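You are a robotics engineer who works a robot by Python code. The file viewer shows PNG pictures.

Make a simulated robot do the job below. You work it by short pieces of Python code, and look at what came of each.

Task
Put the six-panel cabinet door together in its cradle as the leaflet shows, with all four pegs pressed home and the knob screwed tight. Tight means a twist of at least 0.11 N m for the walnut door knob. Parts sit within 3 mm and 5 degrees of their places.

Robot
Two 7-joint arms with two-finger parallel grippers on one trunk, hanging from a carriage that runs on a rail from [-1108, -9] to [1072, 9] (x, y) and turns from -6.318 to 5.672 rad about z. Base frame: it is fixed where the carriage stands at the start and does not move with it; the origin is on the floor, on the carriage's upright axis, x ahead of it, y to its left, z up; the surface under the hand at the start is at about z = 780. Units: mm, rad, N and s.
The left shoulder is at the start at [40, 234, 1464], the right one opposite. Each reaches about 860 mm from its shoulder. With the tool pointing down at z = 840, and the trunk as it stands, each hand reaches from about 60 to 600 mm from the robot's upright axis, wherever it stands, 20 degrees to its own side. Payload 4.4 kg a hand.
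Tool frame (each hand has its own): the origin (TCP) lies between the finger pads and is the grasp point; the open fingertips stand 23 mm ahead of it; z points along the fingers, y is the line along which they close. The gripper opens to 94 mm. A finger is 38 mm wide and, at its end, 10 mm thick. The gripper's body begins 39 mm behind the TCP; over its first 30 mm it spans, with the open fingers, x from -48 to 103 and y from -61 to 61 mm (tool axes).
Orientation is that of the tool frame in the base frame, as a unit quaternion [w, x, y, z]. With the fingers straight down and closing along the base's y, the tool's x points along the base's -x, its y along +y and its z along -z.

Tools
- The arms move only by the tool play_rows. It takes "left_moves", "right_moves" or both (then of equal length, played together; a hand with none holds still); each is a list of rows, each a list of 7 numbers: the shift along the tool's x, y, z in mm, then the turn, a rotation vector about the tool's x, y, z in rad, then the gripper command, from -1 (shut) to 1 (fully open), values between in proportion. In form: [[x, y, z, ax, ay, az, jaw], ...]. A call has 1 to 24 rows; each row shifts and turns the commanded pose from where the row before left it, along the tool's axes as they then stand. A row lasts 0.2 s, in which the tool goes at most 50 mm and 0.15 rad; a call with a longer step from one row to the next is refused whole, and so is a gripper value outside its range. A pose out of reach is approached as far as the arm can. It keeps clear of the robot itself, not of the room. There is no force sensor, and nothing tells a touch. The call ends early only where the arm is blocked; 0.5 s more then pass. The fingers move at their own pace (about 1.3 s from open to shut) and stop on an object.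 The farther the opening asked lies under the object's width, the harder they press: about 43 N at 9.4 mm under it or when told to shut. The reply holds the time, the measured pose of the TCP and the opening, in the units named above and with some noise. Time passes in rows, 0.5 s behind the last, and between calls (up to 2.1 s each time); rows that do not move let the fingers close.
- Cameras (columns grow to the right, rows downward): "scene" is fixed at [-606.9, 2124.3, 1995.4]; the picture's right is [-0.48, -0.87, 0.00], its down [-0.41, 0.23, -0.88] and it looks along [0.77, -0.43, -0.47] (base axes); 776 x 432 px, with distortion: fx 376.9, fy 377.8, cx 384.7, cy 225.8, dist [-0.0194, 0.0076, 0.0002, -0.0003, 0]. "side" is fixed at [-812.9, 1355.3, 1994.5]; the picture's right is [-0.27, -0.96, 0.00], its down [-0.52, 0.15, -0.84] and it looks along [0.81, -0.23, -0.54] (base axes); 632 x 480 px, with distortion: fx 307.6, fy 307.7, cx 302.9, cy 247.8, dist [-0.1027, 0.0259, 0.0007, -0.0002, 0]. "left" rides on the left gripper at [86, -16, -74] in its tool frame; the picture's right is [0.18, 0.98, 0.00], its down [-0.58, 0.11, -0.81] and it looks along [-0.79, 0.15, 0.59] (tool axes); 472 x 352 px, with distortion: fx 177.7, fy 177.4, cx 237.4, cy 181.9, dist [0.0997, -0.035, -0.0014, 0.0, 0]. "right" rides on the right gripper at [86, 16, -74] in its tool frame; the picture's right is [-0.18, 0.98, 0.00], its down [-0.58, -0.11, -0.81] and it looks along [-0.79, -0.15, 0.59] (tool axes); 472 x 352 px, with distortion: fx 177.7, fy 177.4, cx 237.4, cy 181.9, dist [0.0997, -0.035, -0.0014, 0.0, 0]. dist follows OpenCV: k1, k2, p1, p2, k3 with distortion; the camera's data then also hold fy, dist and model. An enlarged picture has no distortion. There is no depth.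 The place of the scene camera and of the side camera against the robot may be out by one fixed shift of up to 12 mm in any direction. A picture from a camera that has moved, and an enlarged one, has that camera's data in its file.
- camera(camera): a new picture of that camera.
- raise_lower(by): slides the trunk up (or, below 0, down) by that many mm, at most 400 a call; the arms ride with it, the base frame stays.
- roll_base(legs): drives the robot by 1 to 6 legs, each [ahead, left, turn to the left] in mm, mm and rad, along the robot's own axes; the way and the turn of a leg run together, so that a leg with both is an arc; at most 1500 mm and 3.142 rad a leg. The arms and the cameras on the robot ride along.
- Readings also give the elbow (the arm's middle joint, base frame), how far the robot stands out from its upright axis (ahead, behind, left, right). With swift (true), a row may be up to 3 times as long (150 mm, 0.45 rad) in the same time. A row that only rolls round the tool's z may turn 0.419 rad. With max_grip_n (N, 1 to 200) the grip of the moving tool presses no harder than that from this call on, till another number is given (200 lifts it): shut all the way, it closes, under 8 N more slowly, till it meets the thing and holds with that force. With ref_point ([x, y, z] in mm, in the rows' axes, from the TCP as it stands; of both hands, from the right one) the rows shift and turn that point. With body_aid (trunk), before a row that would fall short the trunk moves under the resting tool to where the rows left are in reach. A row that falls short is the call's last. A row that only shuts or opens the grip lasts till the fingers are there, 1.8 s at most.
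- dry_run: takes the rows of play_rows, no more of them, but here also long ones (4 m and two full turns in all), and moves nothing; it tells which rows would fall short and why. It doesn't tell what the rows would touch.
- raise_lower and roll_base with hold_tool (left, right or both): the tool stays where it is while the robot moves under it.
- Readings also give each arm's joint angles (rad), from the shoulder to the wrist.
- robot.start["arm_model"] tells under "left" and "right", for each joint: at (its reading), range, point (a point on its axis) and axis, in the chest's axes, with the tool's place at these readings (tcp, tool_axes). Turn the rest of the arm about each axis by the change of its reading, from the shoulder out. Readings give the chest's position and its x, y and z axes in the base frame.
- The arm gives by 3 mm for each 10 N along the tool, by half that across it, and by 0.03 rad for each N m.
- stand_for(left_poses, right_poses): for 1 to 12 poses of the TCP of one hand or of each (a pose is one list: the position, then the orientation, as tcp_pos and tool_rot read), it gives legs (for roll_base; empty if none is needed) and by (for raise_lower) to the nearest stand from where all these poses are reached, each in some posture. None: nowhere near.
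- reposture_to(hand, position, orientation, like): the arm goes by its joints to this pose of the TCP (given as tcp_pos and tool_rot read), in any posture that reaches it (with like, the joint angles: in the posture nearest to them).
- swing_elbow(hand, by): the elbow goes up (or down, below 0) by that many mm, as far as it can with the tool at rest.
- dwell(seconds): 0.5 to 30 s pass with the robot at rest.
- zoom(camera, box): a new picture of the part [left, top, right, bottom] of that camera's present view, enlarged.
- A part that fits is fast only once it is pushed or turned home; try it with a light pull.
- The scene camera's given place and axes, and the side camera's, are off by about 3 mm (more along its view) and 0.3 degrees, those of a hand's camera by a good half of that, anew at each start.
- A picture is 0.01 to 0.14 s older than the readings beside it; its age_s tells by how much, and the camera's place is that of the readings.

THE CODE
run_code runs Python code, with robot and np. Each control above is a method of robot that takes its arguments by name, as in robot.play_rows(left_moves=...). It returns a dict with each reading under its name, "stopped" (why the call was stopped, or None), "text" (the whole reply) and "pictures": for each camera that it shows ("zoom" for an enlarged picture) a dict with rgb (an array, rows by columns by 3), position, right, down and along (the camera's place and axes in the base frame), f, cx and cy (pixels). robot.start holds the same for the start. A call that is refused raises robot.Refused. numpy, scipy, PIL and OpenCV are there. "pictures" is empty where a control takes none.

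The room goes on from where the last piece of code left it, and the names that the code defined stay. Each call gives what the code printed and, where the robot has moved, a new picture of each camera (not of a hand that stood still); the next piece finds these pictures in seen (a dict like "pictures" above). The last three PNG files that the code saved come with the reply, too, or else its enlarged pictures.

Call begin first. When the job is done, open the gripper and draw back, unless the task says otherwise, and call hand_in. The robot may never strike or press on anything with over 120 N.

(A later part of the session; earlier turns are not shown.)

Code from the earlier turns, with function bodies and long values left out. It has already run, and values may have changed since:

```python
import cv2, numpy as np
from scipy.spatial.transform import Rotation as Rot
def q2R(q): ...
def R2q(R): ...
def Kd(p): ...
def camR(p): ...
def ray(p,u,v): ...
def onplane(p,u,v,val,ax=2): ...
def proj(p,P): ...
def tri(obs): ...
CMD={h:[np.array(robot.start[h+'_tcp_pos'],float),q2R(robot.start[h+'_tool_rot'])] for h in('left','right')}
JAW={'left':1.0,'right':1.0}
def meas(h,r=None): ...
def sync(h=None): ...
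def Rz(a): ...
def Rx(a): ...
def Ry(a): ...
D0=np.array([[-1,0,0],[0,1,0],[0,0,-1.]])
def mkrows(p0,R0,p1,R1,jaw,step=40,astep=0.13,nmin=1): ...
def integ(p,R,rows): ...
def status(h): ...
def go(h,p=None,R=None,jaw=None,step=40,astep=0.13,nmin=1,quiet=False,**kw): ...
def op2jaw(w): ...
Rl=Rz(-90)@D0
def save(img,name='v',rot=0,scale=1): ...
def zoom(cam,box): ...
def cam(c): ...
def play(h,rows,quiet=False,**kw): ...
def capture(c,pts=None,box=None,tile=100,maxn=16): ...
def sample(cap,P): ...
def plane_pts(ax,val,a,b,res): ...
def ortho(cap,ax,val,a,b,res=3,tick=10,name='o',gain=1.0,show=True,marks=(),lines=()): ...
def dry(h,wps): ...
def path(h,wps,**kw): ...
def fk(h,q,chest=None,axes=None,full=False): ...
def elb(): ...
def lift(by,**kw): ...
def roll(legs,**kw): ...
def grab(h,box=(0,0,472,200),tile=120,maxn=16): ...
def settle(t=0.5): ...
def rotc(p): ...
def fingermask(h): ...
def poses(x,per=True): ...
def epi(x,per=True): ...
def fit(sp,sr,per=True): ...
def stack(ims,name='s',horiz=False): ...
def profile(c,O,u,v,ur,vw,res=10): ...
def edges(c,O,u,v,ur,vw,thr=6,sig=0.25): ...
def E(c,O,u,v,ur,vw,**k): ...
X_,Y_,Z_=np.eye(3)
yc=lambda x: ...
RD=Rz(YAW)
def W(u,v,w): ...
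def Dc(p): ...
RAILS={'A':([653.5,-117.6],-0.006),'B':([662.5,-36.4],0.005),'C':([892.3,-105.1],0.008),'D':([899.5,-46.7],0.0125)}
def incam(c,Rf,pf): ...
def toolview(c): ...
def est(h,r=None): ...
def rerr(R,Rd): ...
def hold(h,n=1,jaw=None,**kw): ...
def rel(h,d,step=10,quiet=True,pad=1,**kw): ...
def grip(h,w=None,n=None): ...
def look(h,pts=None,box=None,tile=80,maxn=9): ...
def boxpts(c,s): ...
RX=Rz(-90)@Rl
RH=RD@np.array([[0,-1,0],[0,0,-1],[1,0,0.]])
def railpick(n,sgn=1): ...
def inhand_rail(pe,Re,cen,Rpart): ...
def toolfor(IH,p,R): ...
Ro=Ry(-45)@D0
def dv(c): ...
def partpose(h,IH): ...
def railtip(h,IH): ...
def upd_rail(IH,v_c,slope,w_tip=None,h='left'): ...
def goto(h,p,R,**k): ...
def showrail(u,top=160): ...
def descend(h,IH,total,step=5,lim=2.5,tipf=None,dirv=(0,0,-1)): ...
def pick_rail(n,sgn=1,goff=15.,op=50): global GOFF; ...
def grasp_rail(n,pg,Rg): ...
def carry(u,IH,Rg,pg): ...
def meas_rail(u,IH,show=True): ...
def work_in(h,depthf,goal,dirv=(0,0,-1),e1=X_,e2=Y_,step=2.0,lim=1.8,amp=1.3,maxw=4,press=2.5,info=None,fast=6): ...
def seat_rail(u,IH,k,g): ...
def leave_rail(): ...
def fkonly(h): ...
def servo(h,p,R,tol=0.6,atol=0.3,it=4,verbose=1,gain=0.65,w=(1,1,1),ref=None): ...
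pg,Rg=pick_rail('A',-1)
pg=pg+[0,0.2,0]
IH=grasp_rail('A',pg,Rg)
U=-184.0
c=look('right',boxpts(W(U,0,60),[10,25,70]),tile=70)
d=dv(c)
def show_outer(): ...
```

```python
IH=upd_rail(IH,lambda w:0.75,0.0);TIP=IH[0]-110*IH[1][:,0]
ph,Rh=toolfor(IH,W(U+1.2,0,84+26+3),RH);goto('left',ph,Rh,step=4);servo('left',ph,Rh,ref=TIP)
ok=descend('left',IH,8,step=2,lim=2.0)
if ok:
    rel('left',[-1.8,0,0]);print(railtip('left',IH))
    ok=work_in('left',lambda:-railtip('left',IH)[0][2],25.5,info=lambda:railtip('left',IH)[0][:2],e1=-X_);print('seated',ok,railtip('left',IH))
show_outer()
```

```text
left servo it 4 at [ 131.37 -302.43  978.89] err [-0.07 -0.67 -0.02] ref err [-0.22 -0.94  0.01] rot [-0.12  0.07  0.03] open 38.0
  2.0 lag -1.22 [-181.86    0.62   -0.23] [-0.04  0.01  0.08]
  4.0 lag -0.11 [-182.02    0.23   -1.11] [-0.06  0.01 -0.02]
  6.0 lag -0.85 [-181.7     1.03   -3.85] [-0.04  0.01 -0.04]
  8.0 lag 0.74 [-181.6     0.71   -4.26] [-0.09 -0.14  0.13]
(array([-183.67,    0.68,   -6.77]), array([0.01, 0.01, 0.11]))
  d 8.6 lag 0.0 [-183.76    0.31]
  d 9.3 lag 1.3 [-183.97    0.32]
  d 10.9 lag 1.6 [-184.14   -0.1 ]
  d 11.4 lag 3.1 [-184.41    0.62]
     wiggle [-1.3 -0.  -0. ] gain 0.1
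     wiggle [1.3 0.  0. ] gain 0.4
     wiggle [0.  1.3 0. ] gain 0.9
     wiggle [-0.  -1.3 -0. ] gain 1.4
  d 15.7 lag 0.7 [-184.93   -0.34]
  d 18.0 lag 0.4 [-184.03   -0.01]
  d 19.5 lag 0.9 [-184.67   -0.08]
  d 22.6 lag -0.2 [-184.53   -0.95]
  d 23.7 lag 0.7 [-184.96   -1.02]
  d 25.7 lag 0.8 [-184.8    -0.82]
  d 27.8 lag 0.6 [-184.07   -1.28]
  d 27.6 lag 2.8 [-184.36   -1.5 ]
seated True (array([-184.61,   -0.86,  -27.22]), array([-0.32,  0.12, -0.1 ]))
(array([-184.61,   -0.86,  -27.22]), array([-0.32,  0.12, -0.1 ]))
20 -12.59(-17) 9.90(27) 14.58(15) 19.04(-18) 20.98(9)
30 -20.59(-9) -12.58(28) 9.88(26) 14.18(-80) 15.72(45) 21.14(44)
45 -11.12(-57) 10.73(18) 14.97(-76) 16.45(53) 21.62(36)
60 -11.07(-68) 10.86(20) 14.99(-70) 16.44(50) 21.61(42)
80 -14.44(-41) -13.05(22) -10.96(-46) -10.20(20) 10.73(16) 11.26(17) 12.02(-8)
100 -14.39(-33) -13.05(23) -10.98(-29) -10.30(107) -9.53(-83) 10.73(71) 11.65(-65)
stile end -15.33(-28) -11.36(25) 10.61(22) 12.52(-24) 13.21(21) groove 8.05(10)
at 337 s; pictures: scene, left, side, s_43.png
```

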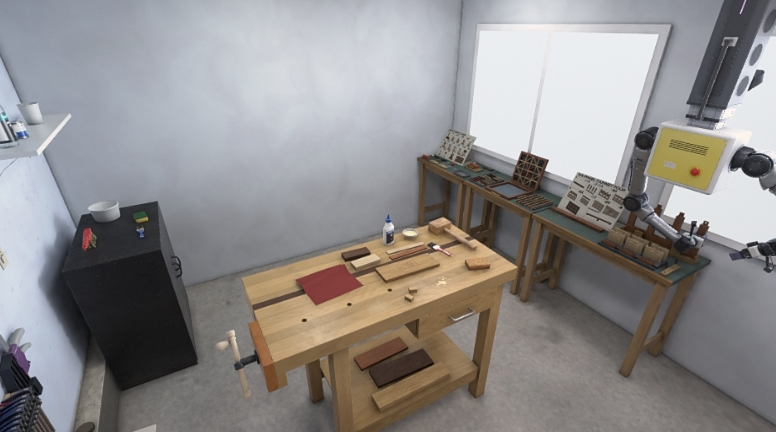

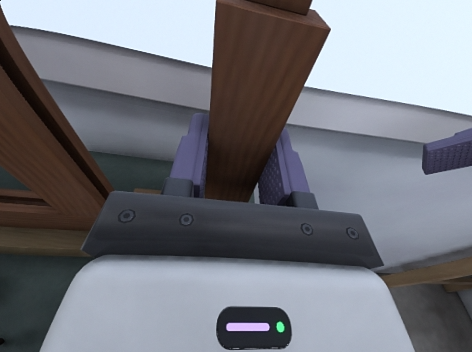

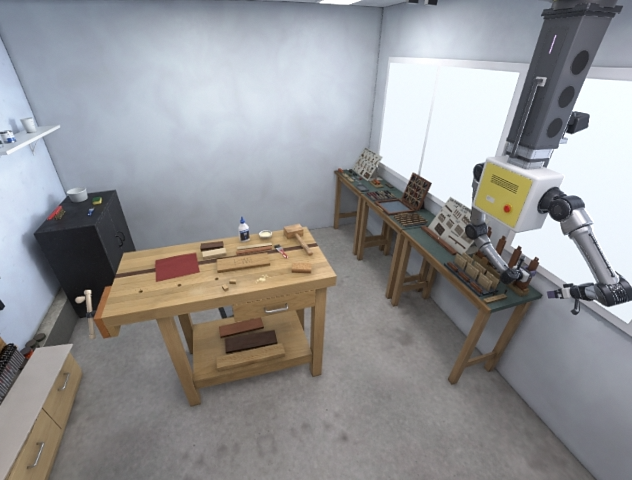

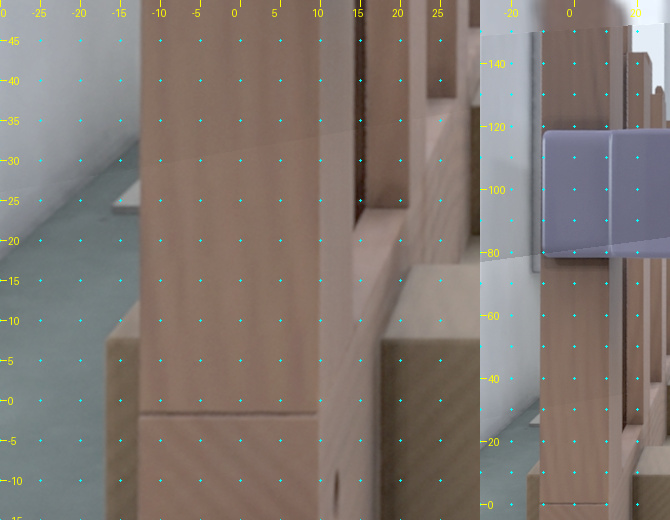

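```python
grip('left',56);rel('left',[0,45,0],step=15);rel('left',[0,60,70],step=30)
path('right',[([-120,-180,1020],Ro)],quiet=True)
r=roll([[0,110,0]],hold_tool='both')
path('left',[([314,-110,1010],Rx(-8)@RH)]);elb()
cf=look('left',boxpts(W(0,0,85),[215,12,115]),tile=110,maxn=16)
_=ortho(dv(cf),1,11,(215,-215),(205,-50),res=3.3,gain=1.5)
d=dv(cf)
for w in (20,90,160): print(w,E(d,[0,11,w],X_,Z_,(-210,210),4,thr=12))
```

```text
left opening 55.6
None [297.4, 2.4, -1.563]
elbows [445.4, -42.6, 1105.8] [-313.5, -50.1, 1426.2] out [273.0, 94.0, 299.0, 673.0] chest [296.3, 2.2, 1470.0] trunk [-687.0, 83.0]
left t 347.2 p [ 313.4 -109.  1011. ] err [-0.6  1.   1. ] rot err(deg) [ 0.03  0.02 -0.09] open 55.6 J [-0.1   0.31 -1.68  1.59 -1.81 -1.74 -1.32] stop None
elbows [614.3, 5.3, 1104.2] [-313.5, -50.1, 1426.2] out [273.0, 94.0, 384.0, 673.0] chest [296.2, 2.2, 1470.1] trunk [-687.0, 83.0]
20 -203.95(-99) -202.98(23) -144.48(-18) -141.42(12) -126.77(-22) -124.13(14) -112.70(-20) -110.30(14) -104.08(12) -101.09(-20) -98.87(20) -96.61(18) -81.10(-35) -43.42(-13) -42.61(20) -41.75(-80) -40.53(64) -39.10(23) 40.08(-52) 40.80(54) 41.51(-25) 48.18(88) 48.92(-70) 49.69(61) 50.63(-35) 51.44(45) 52.27(-68) 53.17(53) 54.50(-39) 55.31(36) 56.34(-59) 57.54(42) 58.18(26) 59.02(-35) 60.32(46) 61.33(-55) 63.34(35) 63.86(38) 65.84(-31) 80.20(19) 115.58(-14) 116.53(-14) 118.10(-14) 154.08(-14) 157.32(-35) 160.84(56) 164.77(12) 202.36(76)
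90 -204.79(17) -203.93(-134) -203.10(13) -166.40(-17) -162.32(12) -161.55(-76) -157.37(56) -153.22(119) -152.40(-13) -100.97(23) -81.13(-60) -42.72(14) -41.80(-68) -40.53(65) -39.19(63) 40.09(-82) 40.77(94) 41.44(-75) 50.96(106) 51.77(-12) 52.89(-12) 78.50(-12) 79.29(50) 92.36(42) 154.02(-118) 157.42(-58) 160.85(83) 202.39(92)
160 -204.75(21) -203.94(-275) -203.19(13) -166.28(-15) -162.17(21) -161.49(-80) -157.47(35) -154.07(-14) -153.29(284) -152.50(-21) -81.87(16) -81.13(-278) -80.39(14) -43.22(39) -41.80(-98) -40.50(93) -39.22(251) -38.49(-14) 40.02(-200) 40.70(199) 41.37(-187) 79.22(153) 85.55(21) 86.16(-83) 86.78(12) 89.83(15) 91.62(15) 154.01(-151) 157.42(-72) 160.83(98) 164.56(-14) 202.60(49)
at 347 s; pictures: scene, right, left, side, o_44.png
```

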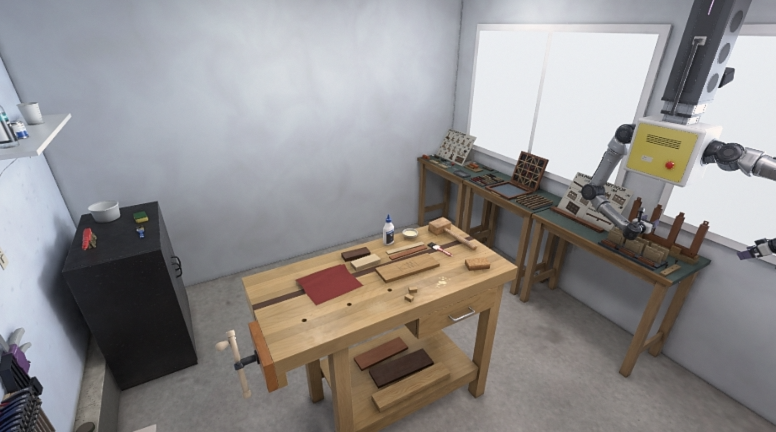

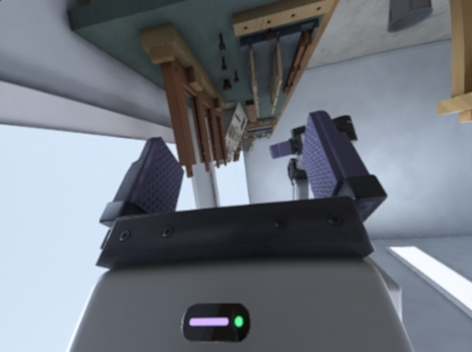

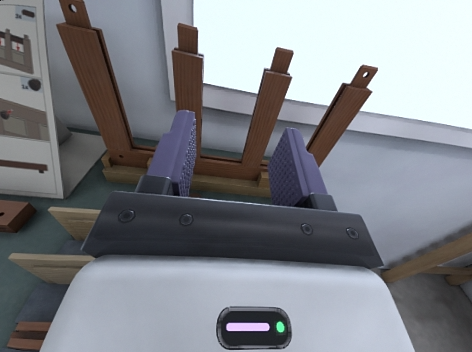

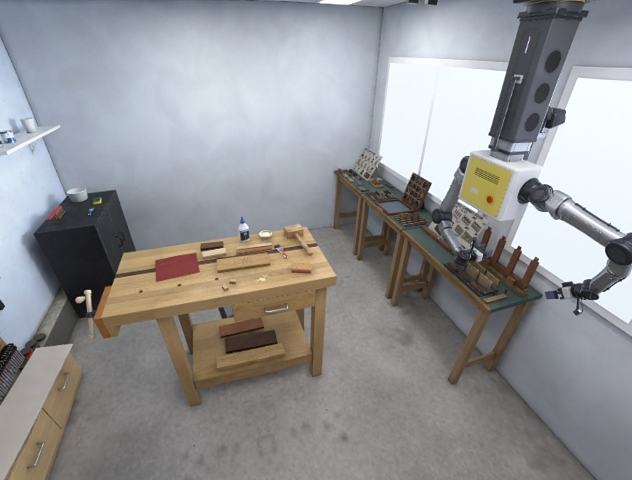

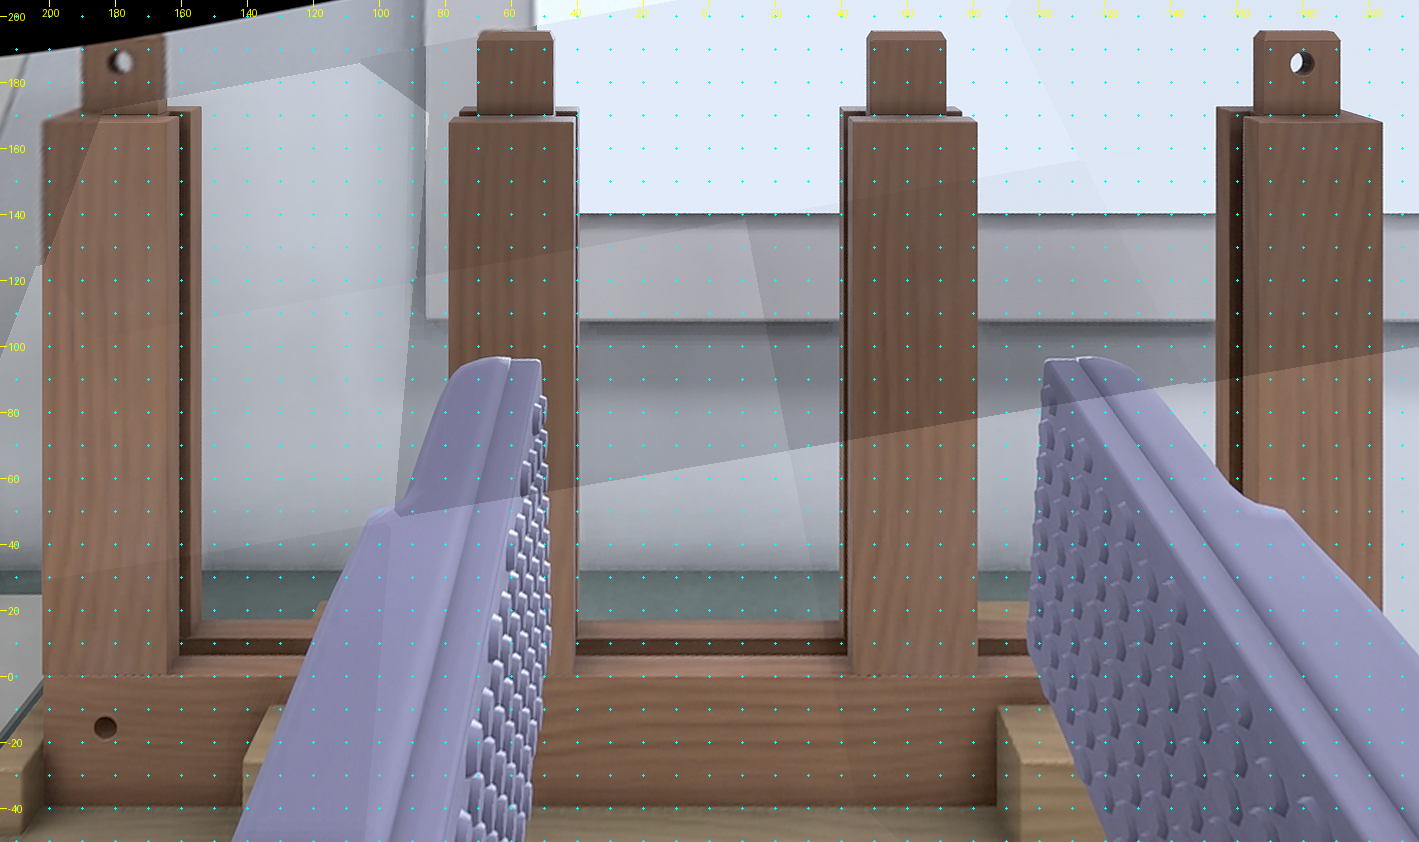

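```python
path('left',[([400,-110,1010],Rz(-90)@RX),([460,-120,980],RD@RX)]);elb()
lift(80)
PAN=[(460.6,-158.6),(347.9,-159.6),(235.3,-160.5),(460.6,-102.7),(347.9,-103.6),(235.3,-104.6)]
RP=RD@RX;POFF=8.
def hover_panel(i):
    x,y=PAN[i];JAW['left']=op2jaw(30);pg=np.array([x+POFF,y,880.])
    if not path('left',[(pg+[0,0,110],RP),(pg+[0,0,45],RP)],quiet=True): return
    servo('left',pg+[0,0,45],RP,tol=0.8,it=2)
    c=look('left',boxpts([x,y,869],[55,12,0]))
    _=ortho(c,2,869,(x+65,x-65),(y-20,y+20),res=8,tick=5,gain=1.2)
    print('y',E(c,[x+30,0,869],Y_,X_,(y-8,y+8),8,thr=10),'| x',E(c,[0,y+0.4,869],X_,Y_,(x+40,x+55),1,thr=10),E(c,[0,y-0.4,869],X_,Y_,(x-55,x-40),1,thr=10),'expect',y+0.25,x+48.5,x-48.5)
    return pg
pg=hover_panel(0);elb()
```

```text
left t 354.1 p [ 458.3 -122.8  979.5] err [-1.7 -2.8 -0.5] rot err(deg) [ 0.11  0.12 -0.03] open 55.6 J [-0.56  0.42 -0.58  2.3   0.   -1.61 -0.87] stop None
elbows [666.3, 128.6, 1160.1] [-313.5, -50.1, 1426.2] out [273.0, 202.0, 451.0, 673.0] chest [296.3, 2.1, 1469.7] trunk [-687.0, 83.0]
None
elbows [667.8, 131.9, 1242.4] [-307.3, -46.7, 1509.6] out [273.0, 204.0, 449.0, 673.0] chest [296.3, 3.0, 1549.2] trunk [-767.0, 3.0]
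left servo it 2 at [ 469.34 -158.65  924.92] err [ 0.74 -0.05 -0.08] ref err [ 0.74 -0.05 -0.08] rot [ 0.14  0.08 -0.  ] open 29.6
y -166.07(-13) -164.99(42) -160.96(76) -159.61(63) -158.66(12) -154.96(16) -154.30(-23) -153.12(-64) -151.72(48) | x 506.06(17) 506.77(-32) 508.33(-20) 510.19(-20) 510.99(-10) 511.93(-15) 513.91(-19) 409.38(135) expect -158.35 509.1 412.1
elbows [646.2, 84.8, 1211.2] [-309.1, -47.3, 1506.0] out [273.0, 156.0, 427.0, 673.0] chest [296.3, 3.1, 1549.7] trunk [-767.0, 3.0]
at 358 s; pictures: scene, right, left, side, o_45.png
```

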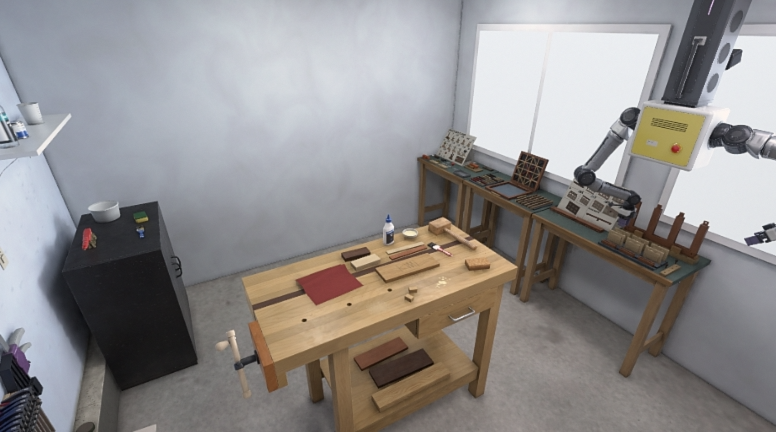

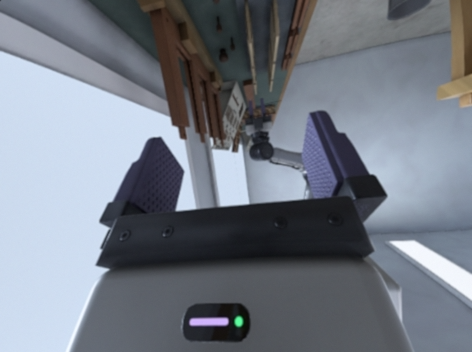

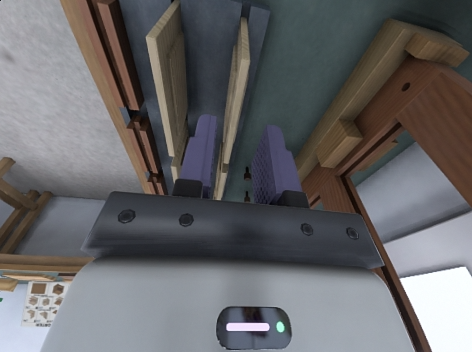

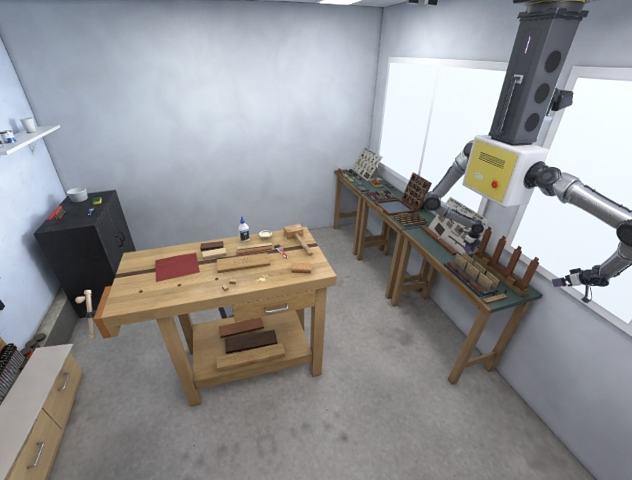

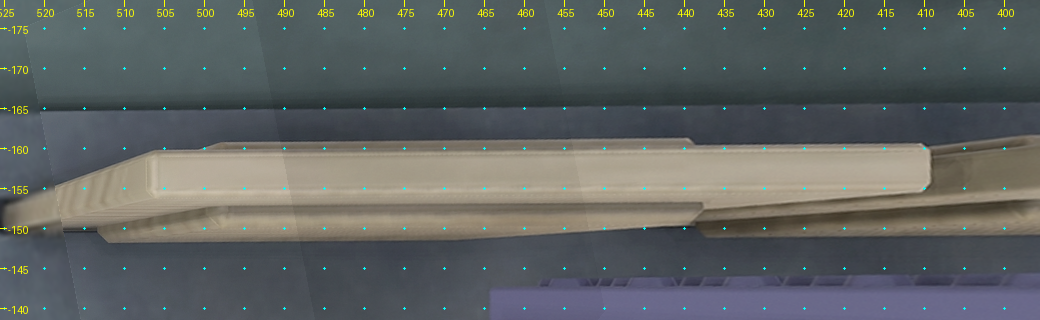

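```python
def grasp_panel(pg,cx,ztop=869.5):
    rel('left',[0,0,-43],step=11);servo('left',pg,RP,it=2,tol=0.7)
    grip('left');pe,Re=est('left')
    t=Re.T@(np.array([cx,pe[1],ztop-42])-pe);t[1]=0;a=Rot.from_matrix(Re.T@RP).as_rotvec()
    rel('left',[0,0,24],step=6);rel('left',[0,0,80],step=30)
    return t,Rot.from_rotvec([0,a[1],0]).as_matrix()
def panbot(h,IH,half=42):
    p,R=partpose(h,IH);return Dc(p+half*R[:,2]),rerr(R,RP)
def carry_panel(u,IH,half=42,gap=8):
    ph,Rh=toolfor(IH,W(u,0,194+gap+half),RP);p0=CMD['left'][0]
    if not path('left',[([p0[0],min(p0[1],-150),ph[2]+15],RP),([ph[0],-220,ph[2]+15],RP),(ph+[0,0,10],Rh),(ph,Rh)],quiet=True): return False
    servo('left',ph,Rh,tol=0.8,it=2);status('left');elb();return True
pg=pg+[-1.8,1.0,0]
IH=grasp_panel(pg,458.8);print(IH[0])
UB=122.7
carry_panel(UB,IH)
ROB=Rx(-55)@Rl
path('right',[([0,-150,1100],Rz(-45)@Ry(-20)@D0),([150,-130,1080],Rx(-30)@Rl),([400,-150,1060],ROB)]);elb()
```

```text
left servo it 1 at [ 466.82 -157.66  880.43] err [ 0.02 -0.06  0.43] ref err [ 0.02 -0.06  0.43] rot [ 0.11  0.1  -0.09] open 29.6
left opening 5.1
[-8.83  0.   52.89]
DRY 5 rows: left hand would fall short: row 2 (row 2: joint 4 at its end (1 is at the shoulder); short by 19.0 mm and 0.0 rad; another posture of the arm reaches the last pose; with body_aid the robot looks for a place from which the rows are in reach)
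DRY 6 rows: right hand would fall short: row 6 (row 6: the arm would meet the robot's body; short by 25.0 mm and 0.052 rad; no clear posture reaches the last pose from here; with body_aid the robot looks for a place from which the rows are in reach)
elbows [659.1, 95.5, 1221.6] [-306.8, -47.4, 1508.0] out [273.0, 166.0, 439.0, 673.0] chest [297.1, 2.3, 1549.4] trunk [-767.0, 3.0]
at 364 s; pictures: scene, left, side
```

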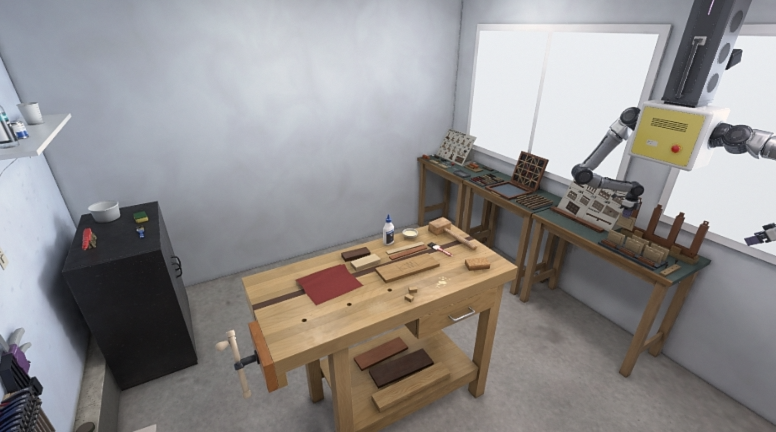

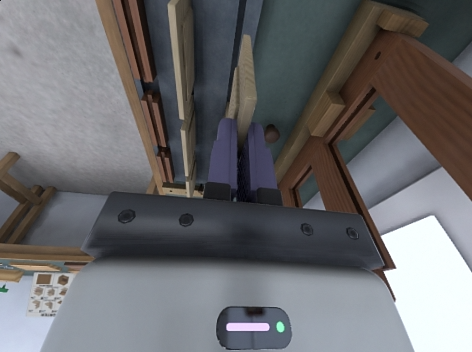

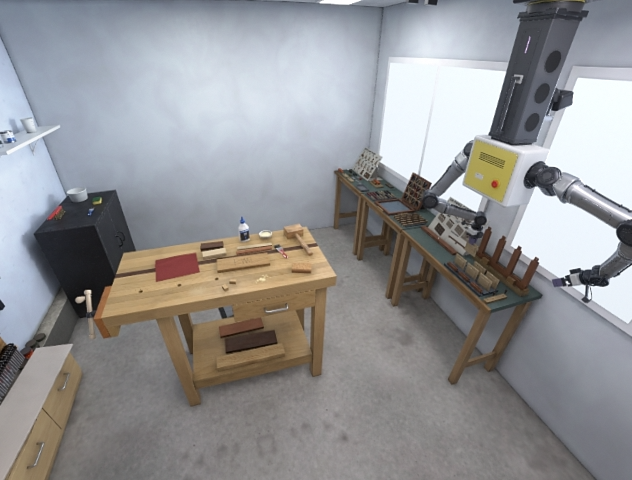

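```python
def carry_panel(u,IH,half=42,gap=8):
    ph,Rh=toolfor(IH,W(u,0,194+gap+half),RP);p0=CMD['left'][0]
    if not path('left',[([ph[0],-215,1020],RP),([ph[0],-235,ph[2]+12],RP),(ph+[0,0,12],Rh),(ph,Rh)],quiet=True): return False
    servo('left',ph,Rh,tol=0.8,it=2);status('left');elb();return True
if carry_panel(UB,IH):
    path('right',[([0,-150,1100],Rz(-45)@Ry(-20)@D0),([150,-130,1080],Rx(-30)@Rl),([380,-140,1060],Rz(10)@ROB)]);elb()
```

```text
left servo it 1 at [ 445.61 -312.55 1147.55] err [-0.34  0.43  0.17] ref err [-0.34  0.43  0.17] rot [ 0.04  0.11 -0.16] open 5.1
left t 366.9 p [ 445.8 -312.5 1146.8] err [-0.37  0.19  1.15] rot err(deg) [-0.    0.15 -0.14] open 5.1 J [ 0.31  0.59 -0.91  2.19  0.63 -1.84 -0.47] stop None
elbows [721.3, -149.9, 1246.2] [-308.7, -48.1, 1511.6] out [369.0, 94.0, 503.0, 673.0] chest [297.2, 2.4, 1549.0] trunk [-767.0, 3.0]
right t 372.8 p [ 380.2 -138.1 1058.9] err [ 0.2  1.9 -1.1] rot err(deg) [0.22 0.15 0.09] open 93.9 J [-0.73 -0.11 -0.81  1.76 -1.49 -0.66  1.17] stop None
elbows [721.7, -148.5, 1248.7] [123.3, 192.8, 1260.6] out [369.0, 276.0, 504.0, 298.0] chest [297.2, 2.3, 1549.5] trunk [-767.0, 3.0]
at 373 s; pictures: scene, right, left, side
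```

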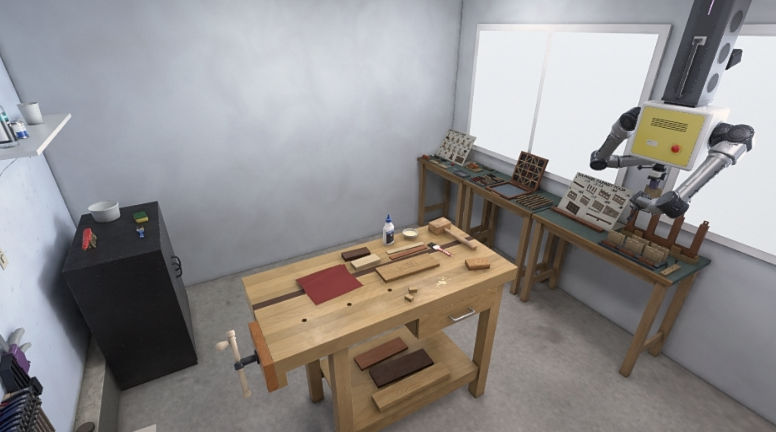

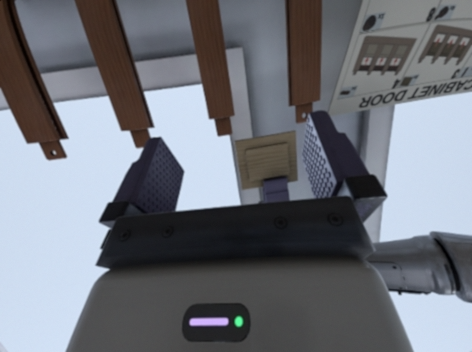

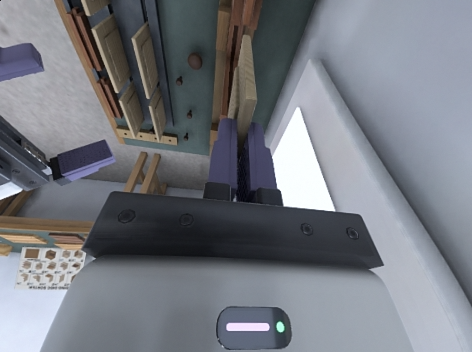

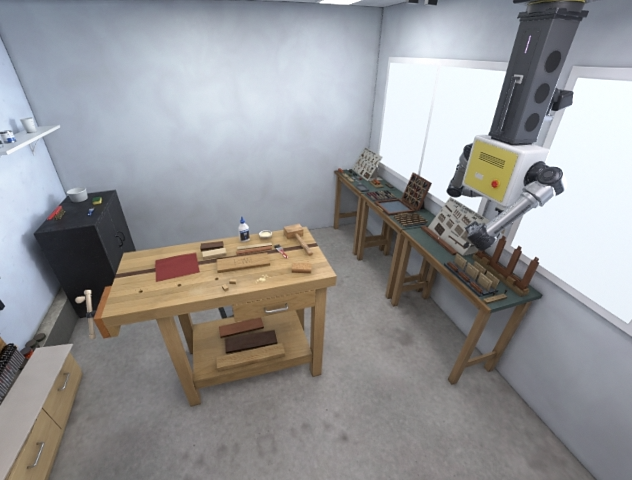

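```python
def obs_front(u,wr=(300,150),v=3,res=5,half=85,show=True):
    c=look('right',boxpts(W(u,0,(wr[0]+wr[1])/2),[half,5,(wr[0]-wr[1])/2]),tile=80);d=dv(c)
    im=ortho(d,1,v,(u+half,u-half),wr,res=res,gain=1.6,show=show);return d,im
d,_=obs_front(UB);print(panbot('left',IH))
for w in (176,188,212,240,275): print(w,E(d,[0,3,w],X_,Z_,(UB-80,UB+80),2,thr=25))
for u in (UB-40,UB+40): print('u',u,E(d,[u,3,0],Z_,X_,(190,295),3,thr=25))
print('tenon top',E(d,[61.3,3,0],Z_,X_,(185,200),3,thr=25))
c=look('left',box=[200,0,280,130],tile=80);dl=dv(c)
stack([ortho(dl,2,w,(UB+80,UB-90),(-18,18),res=8,tick=5,gain=1.4,show=False) for w in (202,194,168)])
```

```text
(array([122.17,   0.02, 202.47]), array([-0.04,  0.13, -0.15]))
176 49.97(-226) 73.91(106) 104.07(-94) 120.62(48) 171.93(-112) 197.78(107)
188 49.97(-231) 73.90(108) 104.06(-92) 119.27(48) 171.93(-111) 182.70(26) 186.73(-38) 194.68(-27)
212 68.76(-209) 75.11(-40) 116.59(45) 171.89(60) 186.39(-72) 190.81(-57) 192.63(61) 193.97(-45) 196.00(50)
240 68.76(-196) 75.11(-48) 113.50(40) 158.04(-29) 171.95(74) 181.09(-74) 183.59(30) 184.77(-64) 186.52(72) 189.32(-32) 190.82(46) 192.16(-54) 194.07(55) 197.54(-57) 199.63(73) 201.04(-33)
275 68.82(-184) 75.26(-46) 109.67(27) 171.90(95) 186.78(-59) 188.84(-72) 190.78(81) 193.69(-62) 195.72(78) 199.32(-41) 201.34(66)
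u 82.7 204.08(-108) 287.89(55)
u 162.7 203.94(-124) 204.84(55) 287.76(102)
tenon top 194.44(211)
at 373 s; pictures: o_46.png, s_47.png
```

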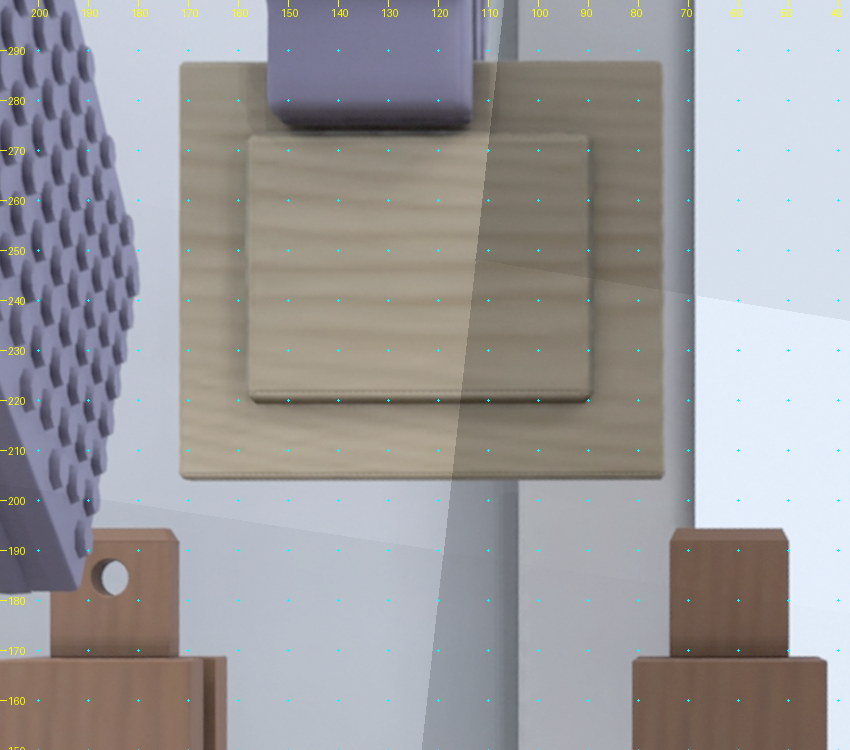

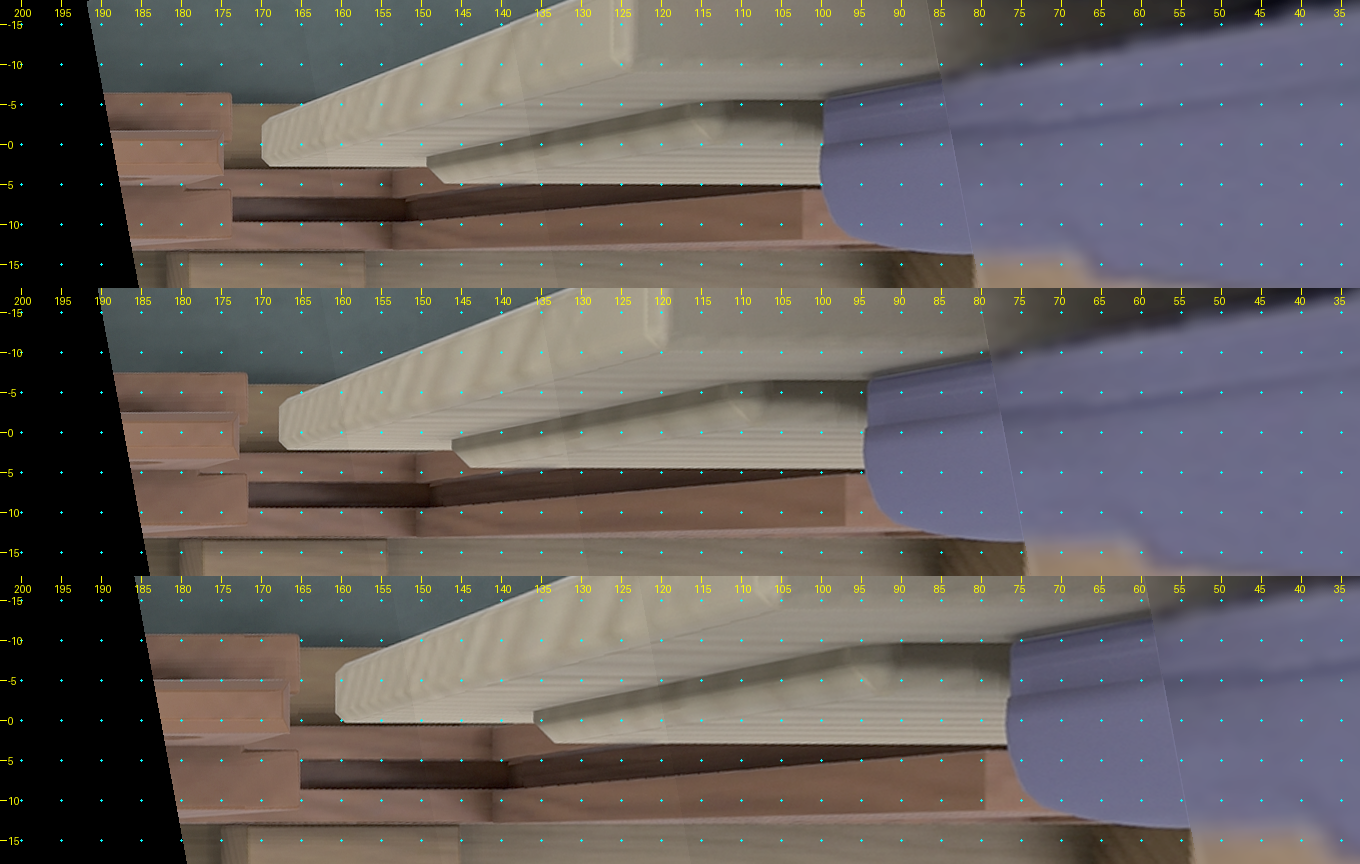

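```python
def across(u,IH,half=42,show=True):
    c=look('left',box=[195,0,275,120],tile=80);dl=dv(c);wb=panbot('left',IH,half)[0][2]+1.2
    ims=[ortho(dl,2,w,(u+70,u+10),(-16,16),res=10,tick=5,gain=1.4,show=False) for w in (wb,168)]
    print('part',E(dl,[u+46.0,0,wb],Y_,X_,(-8,8),0.4,thr=20),'| rail',E(dl,[u+44.5,0,168],Y_,X_,(-15,15),1,thr=10))
    if show: stack(ims,horiz=True)
    return dl
rel('left',[0,0.6,-31],step=5);print(panbot('left',IH))
dl=across(UB,IH)
d,_=obs_front(UB,(270,150))
```

```text
(array([123.09,  -0.31, 170.79]), array([ 0.  ,  0.08, -0.14]))
part -5.16(73) 1.89(60) 2.70(-94) 3.79(-40) | rail -10.70(-24) -5.63(66) -5.04(-14) -4.41(-10) -0.55(12) 1.48(58) 2.42(-95) 3.56(-42) 4.15(15) 10.97(22) 12.85(-66) 13.50(40) 14.48(16)
at 375 s; pictures: scene, left, side, s_48.png, o_49.png
```

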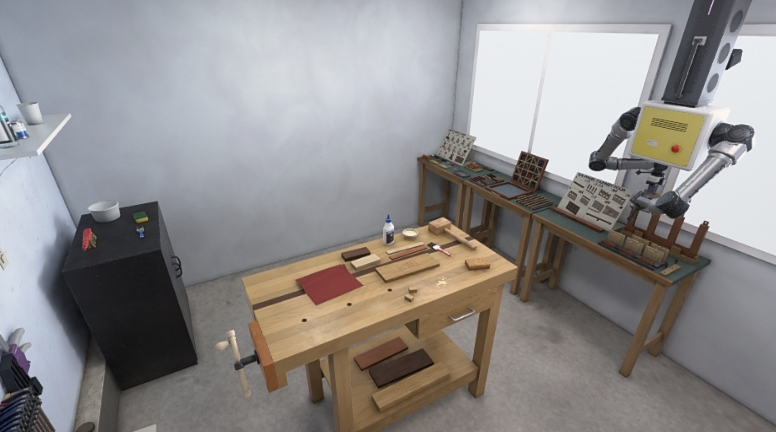

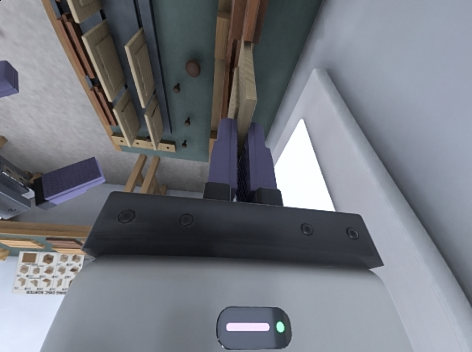

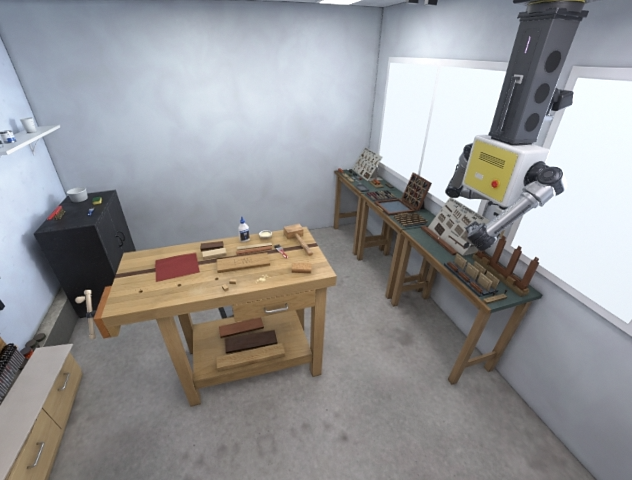

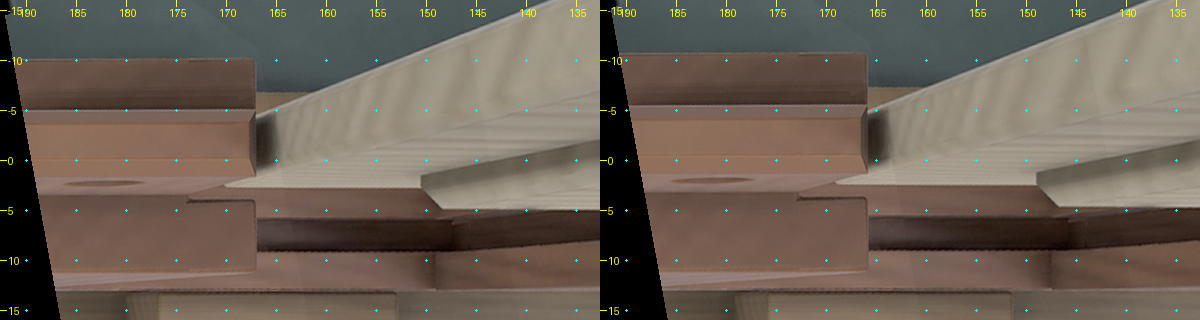

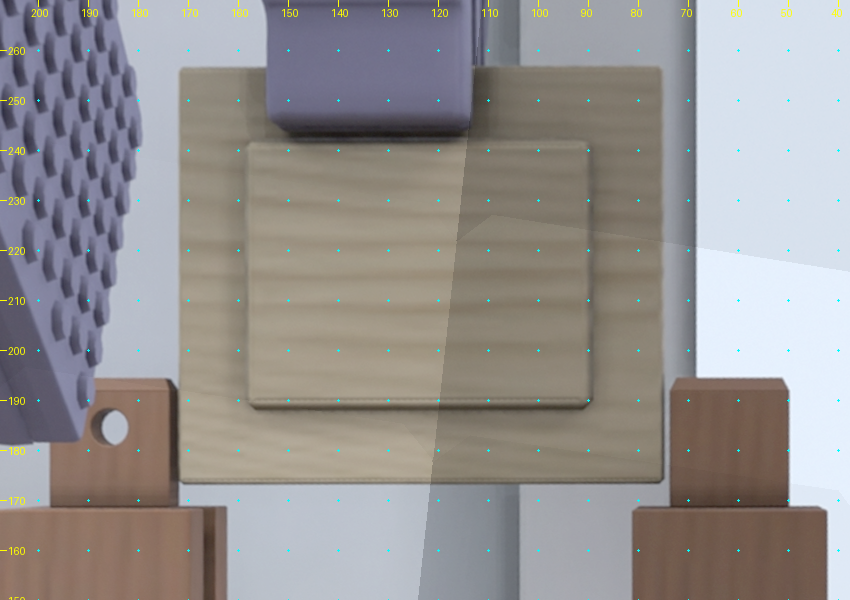

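```python
IH=(IH[0]+[0,0,-1.5],IH[1])
rel('left',[0,0.6,0]);
ok=descend('left',IH,14,step=2,lim=2.2,tipf=panbot)
d,_=obs_front(UB,(270,140))
```

```text
2.0 lag 0.33 [123.19   0.56 171.51] [-0.06  0.09 -0.07]
  4.0 lag 0.13 [123.46   1.02 169.31] [-0.02  0.08 -0.06]
  6.0 lag -0.63 [124.25   1.19 166.54] [-0.02  0.02 -0.07]
  8.0 lag -0.44 [123.15   1.52 164.74] [ 0.02  0.06 -0.16]
  10.0 lag -0.82 [122.09   1.48 162.37] [-0.01  0.09 -0.13]
  12.0 lag -0.53 [122.09   1.96 160.66] [-0.    0.13 -0.17]
  14.0 lag -1.00 [122.32   1.47 158.19] [-0.02  0.11 -0.03]
at 379 s; pictures: scene, left, side, o_50.png
```

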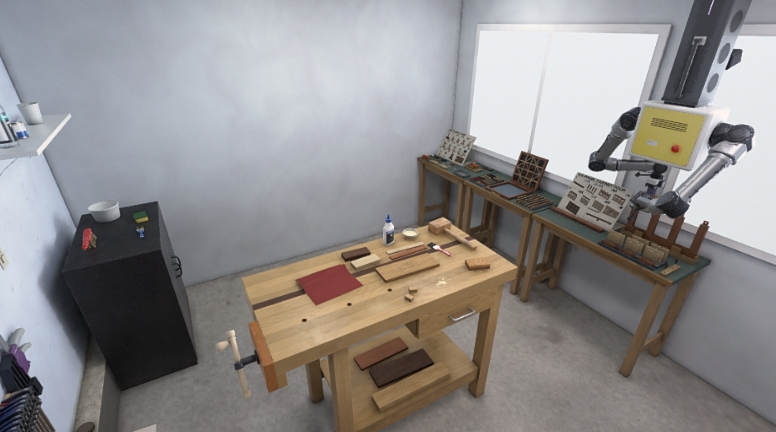

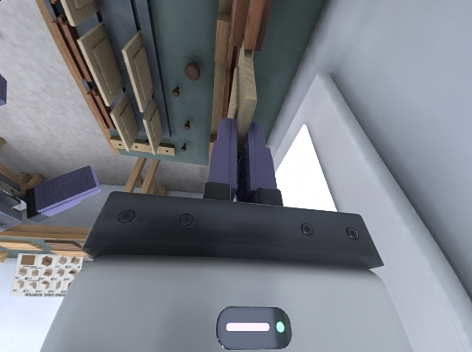

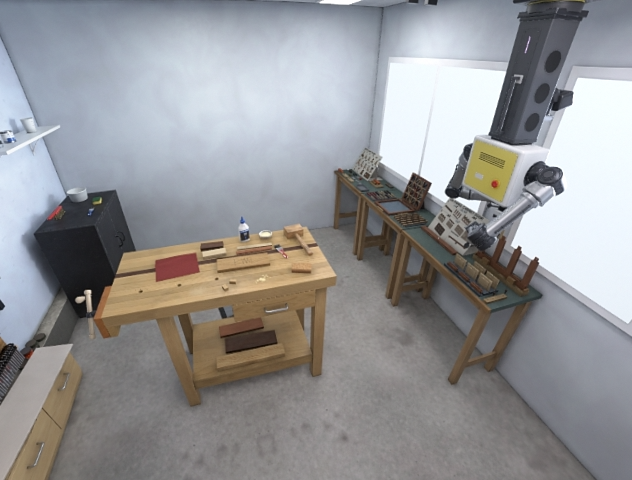

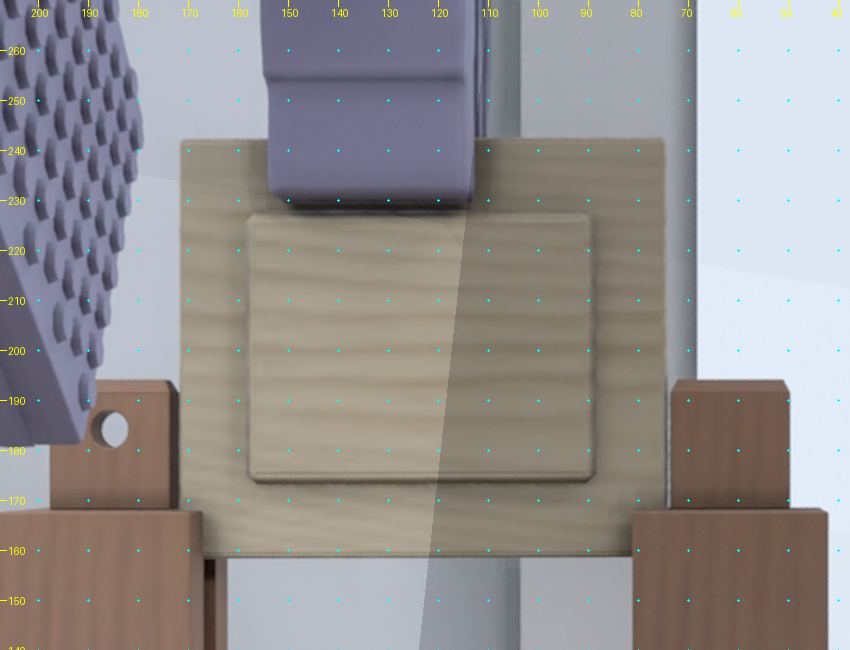

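```python
def guide(h,IH,u,v,w_tcp,step=10,lim=2.5,half=42):
    b0=CMD[h][0][2]-est(h)[0][2]
    while True:
        pe,_=est(h);rem=Dc(pe)[2]-w_tcp
        if rem<0.8: return True
        pb=panbot(h,IH,half)[0];corr=np.clip(0.4*(np.array([u,v])-pb[:2]),-0.5,0.5)
        if not rel(h,[corr[0],corr[1],-min(step,rem)],step=5): return False
        lag=b0-(CMD[h][0][2]-est(h)[0][2]);print('  lag %.1f'%lag,panbot(h,IH,half)[0],'tcp w %.1f'%Dc(est(h)[0])[2])
        if lag>lim: return False
ok=guide('left',IH,UB,0.5,160)
d,_=obs_front(UB,(270,60),v=0,res=4,half=120)
```

```text
lag -0.5 [122.01   1.92 147.72] tcp w 241.1
  lag 0.3 [122.61   0.61 138.48] tcp w 231.9
  lag 0.9 [122.65   0.25 129.12] tcp w 222.5
  lag 0.3 [123.     0.87 118.49] tcp w 211.9
  lag 0.6 [122.58   1.69 108.83] tcp w 202.2
  lag 1.5 [122.77  -0.97  99.67] tcp w 193.0
  lag 1.3 [122.84   0.66  89.45] tcp w 182.8
  lag 1.4 [122.27   0.52  79.64] tcp w 173.0
  lag 0.8 [122.83  -0.04  68.95] tcp w 162.3
  lag 0.5 [123.17   0.67  66.36] tcp w 159.7
at 388 s; pictures: scene, left, side, o_51.png
```

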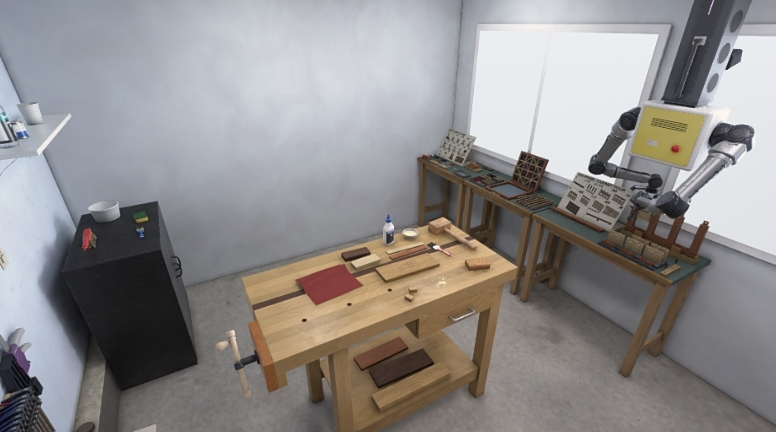

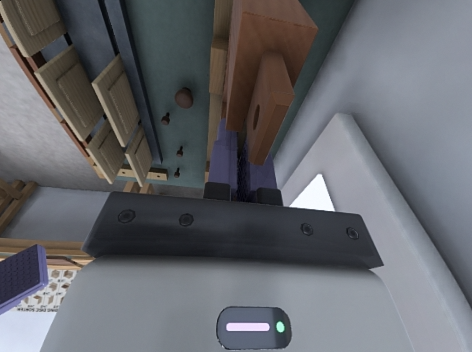

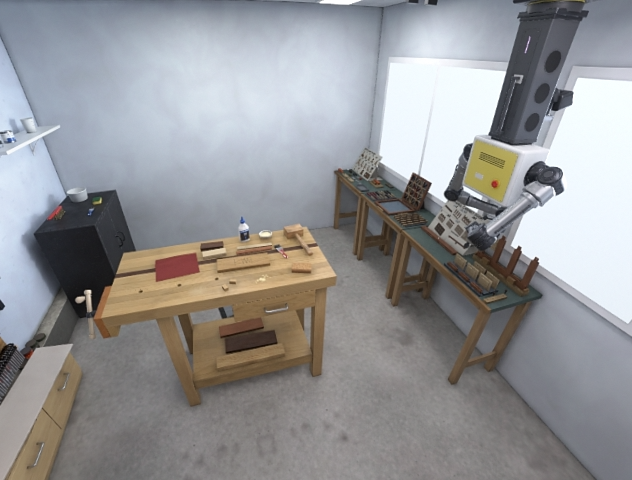

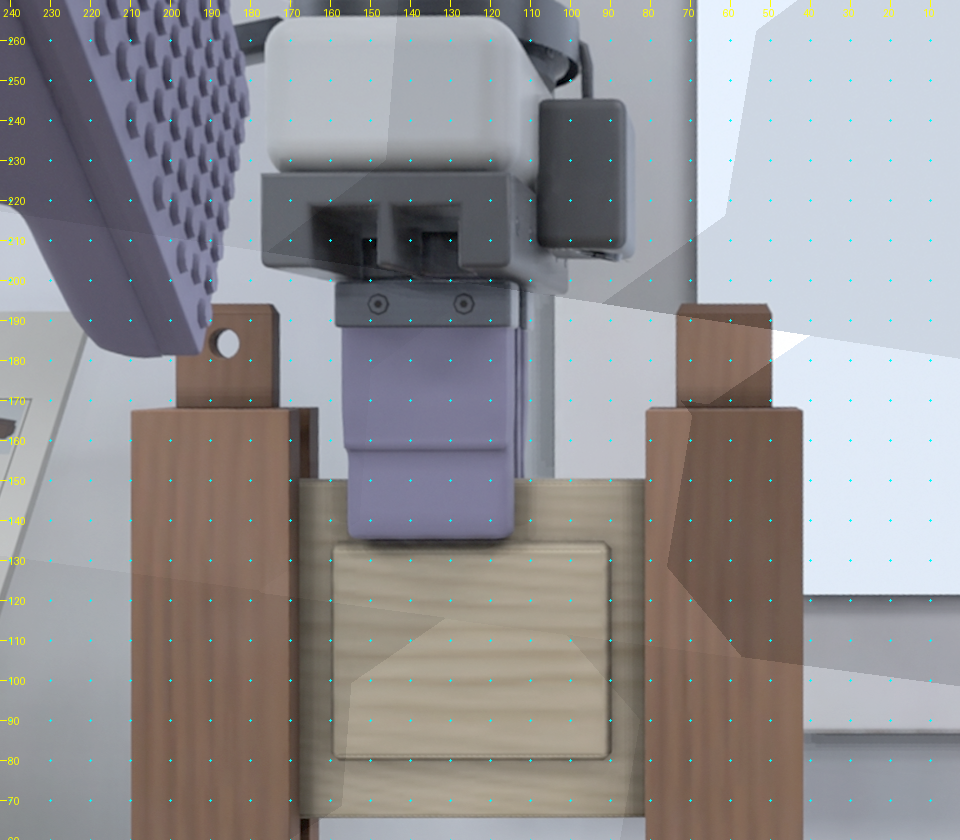

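```python
ok=guide('left',IH,UB,0.5,128,step=6)
if ok:
    path('right',[([375,-140,1000],Rz(10)@Rx(-45)@Rl)],quiet=True)
    d,a=obs_front(UB,(215,-15),v=3,res=3,half=110,show=False)
    grip('left',16);settle(0.5)
    d,b=obs_front(UB,(215,-15),v=3,res=3,half=110,show=False);stack([a,b],horiz=True)
    print(E(d,[UB-25,3,0],Z_,X_,(-5,130),3,thr=25))
```

```text
lag -0.2 [123.26   1.29  60.18] tcp w 153.5
  lag -0.2 [122.78   1.45  54.12] tcp w 147.5
  lag 0.0 [122.41   0.01  48.41] tcp w 141.8
  lag 0.1 [122.52   0.52  42.45] tcp w 135.8
  lag 0.2 [121.89   0.13  36.53] tcp w 129.9
  lag 0.1 [123.13   0.52  34.62] tcp w 128.0
left opening 15.8
7.25(-33) 8.00(55) 58.29(26) 60.78(-37) 77.78(63)
at 395 s; pictures: scene, right, left, side, s_52.png
```

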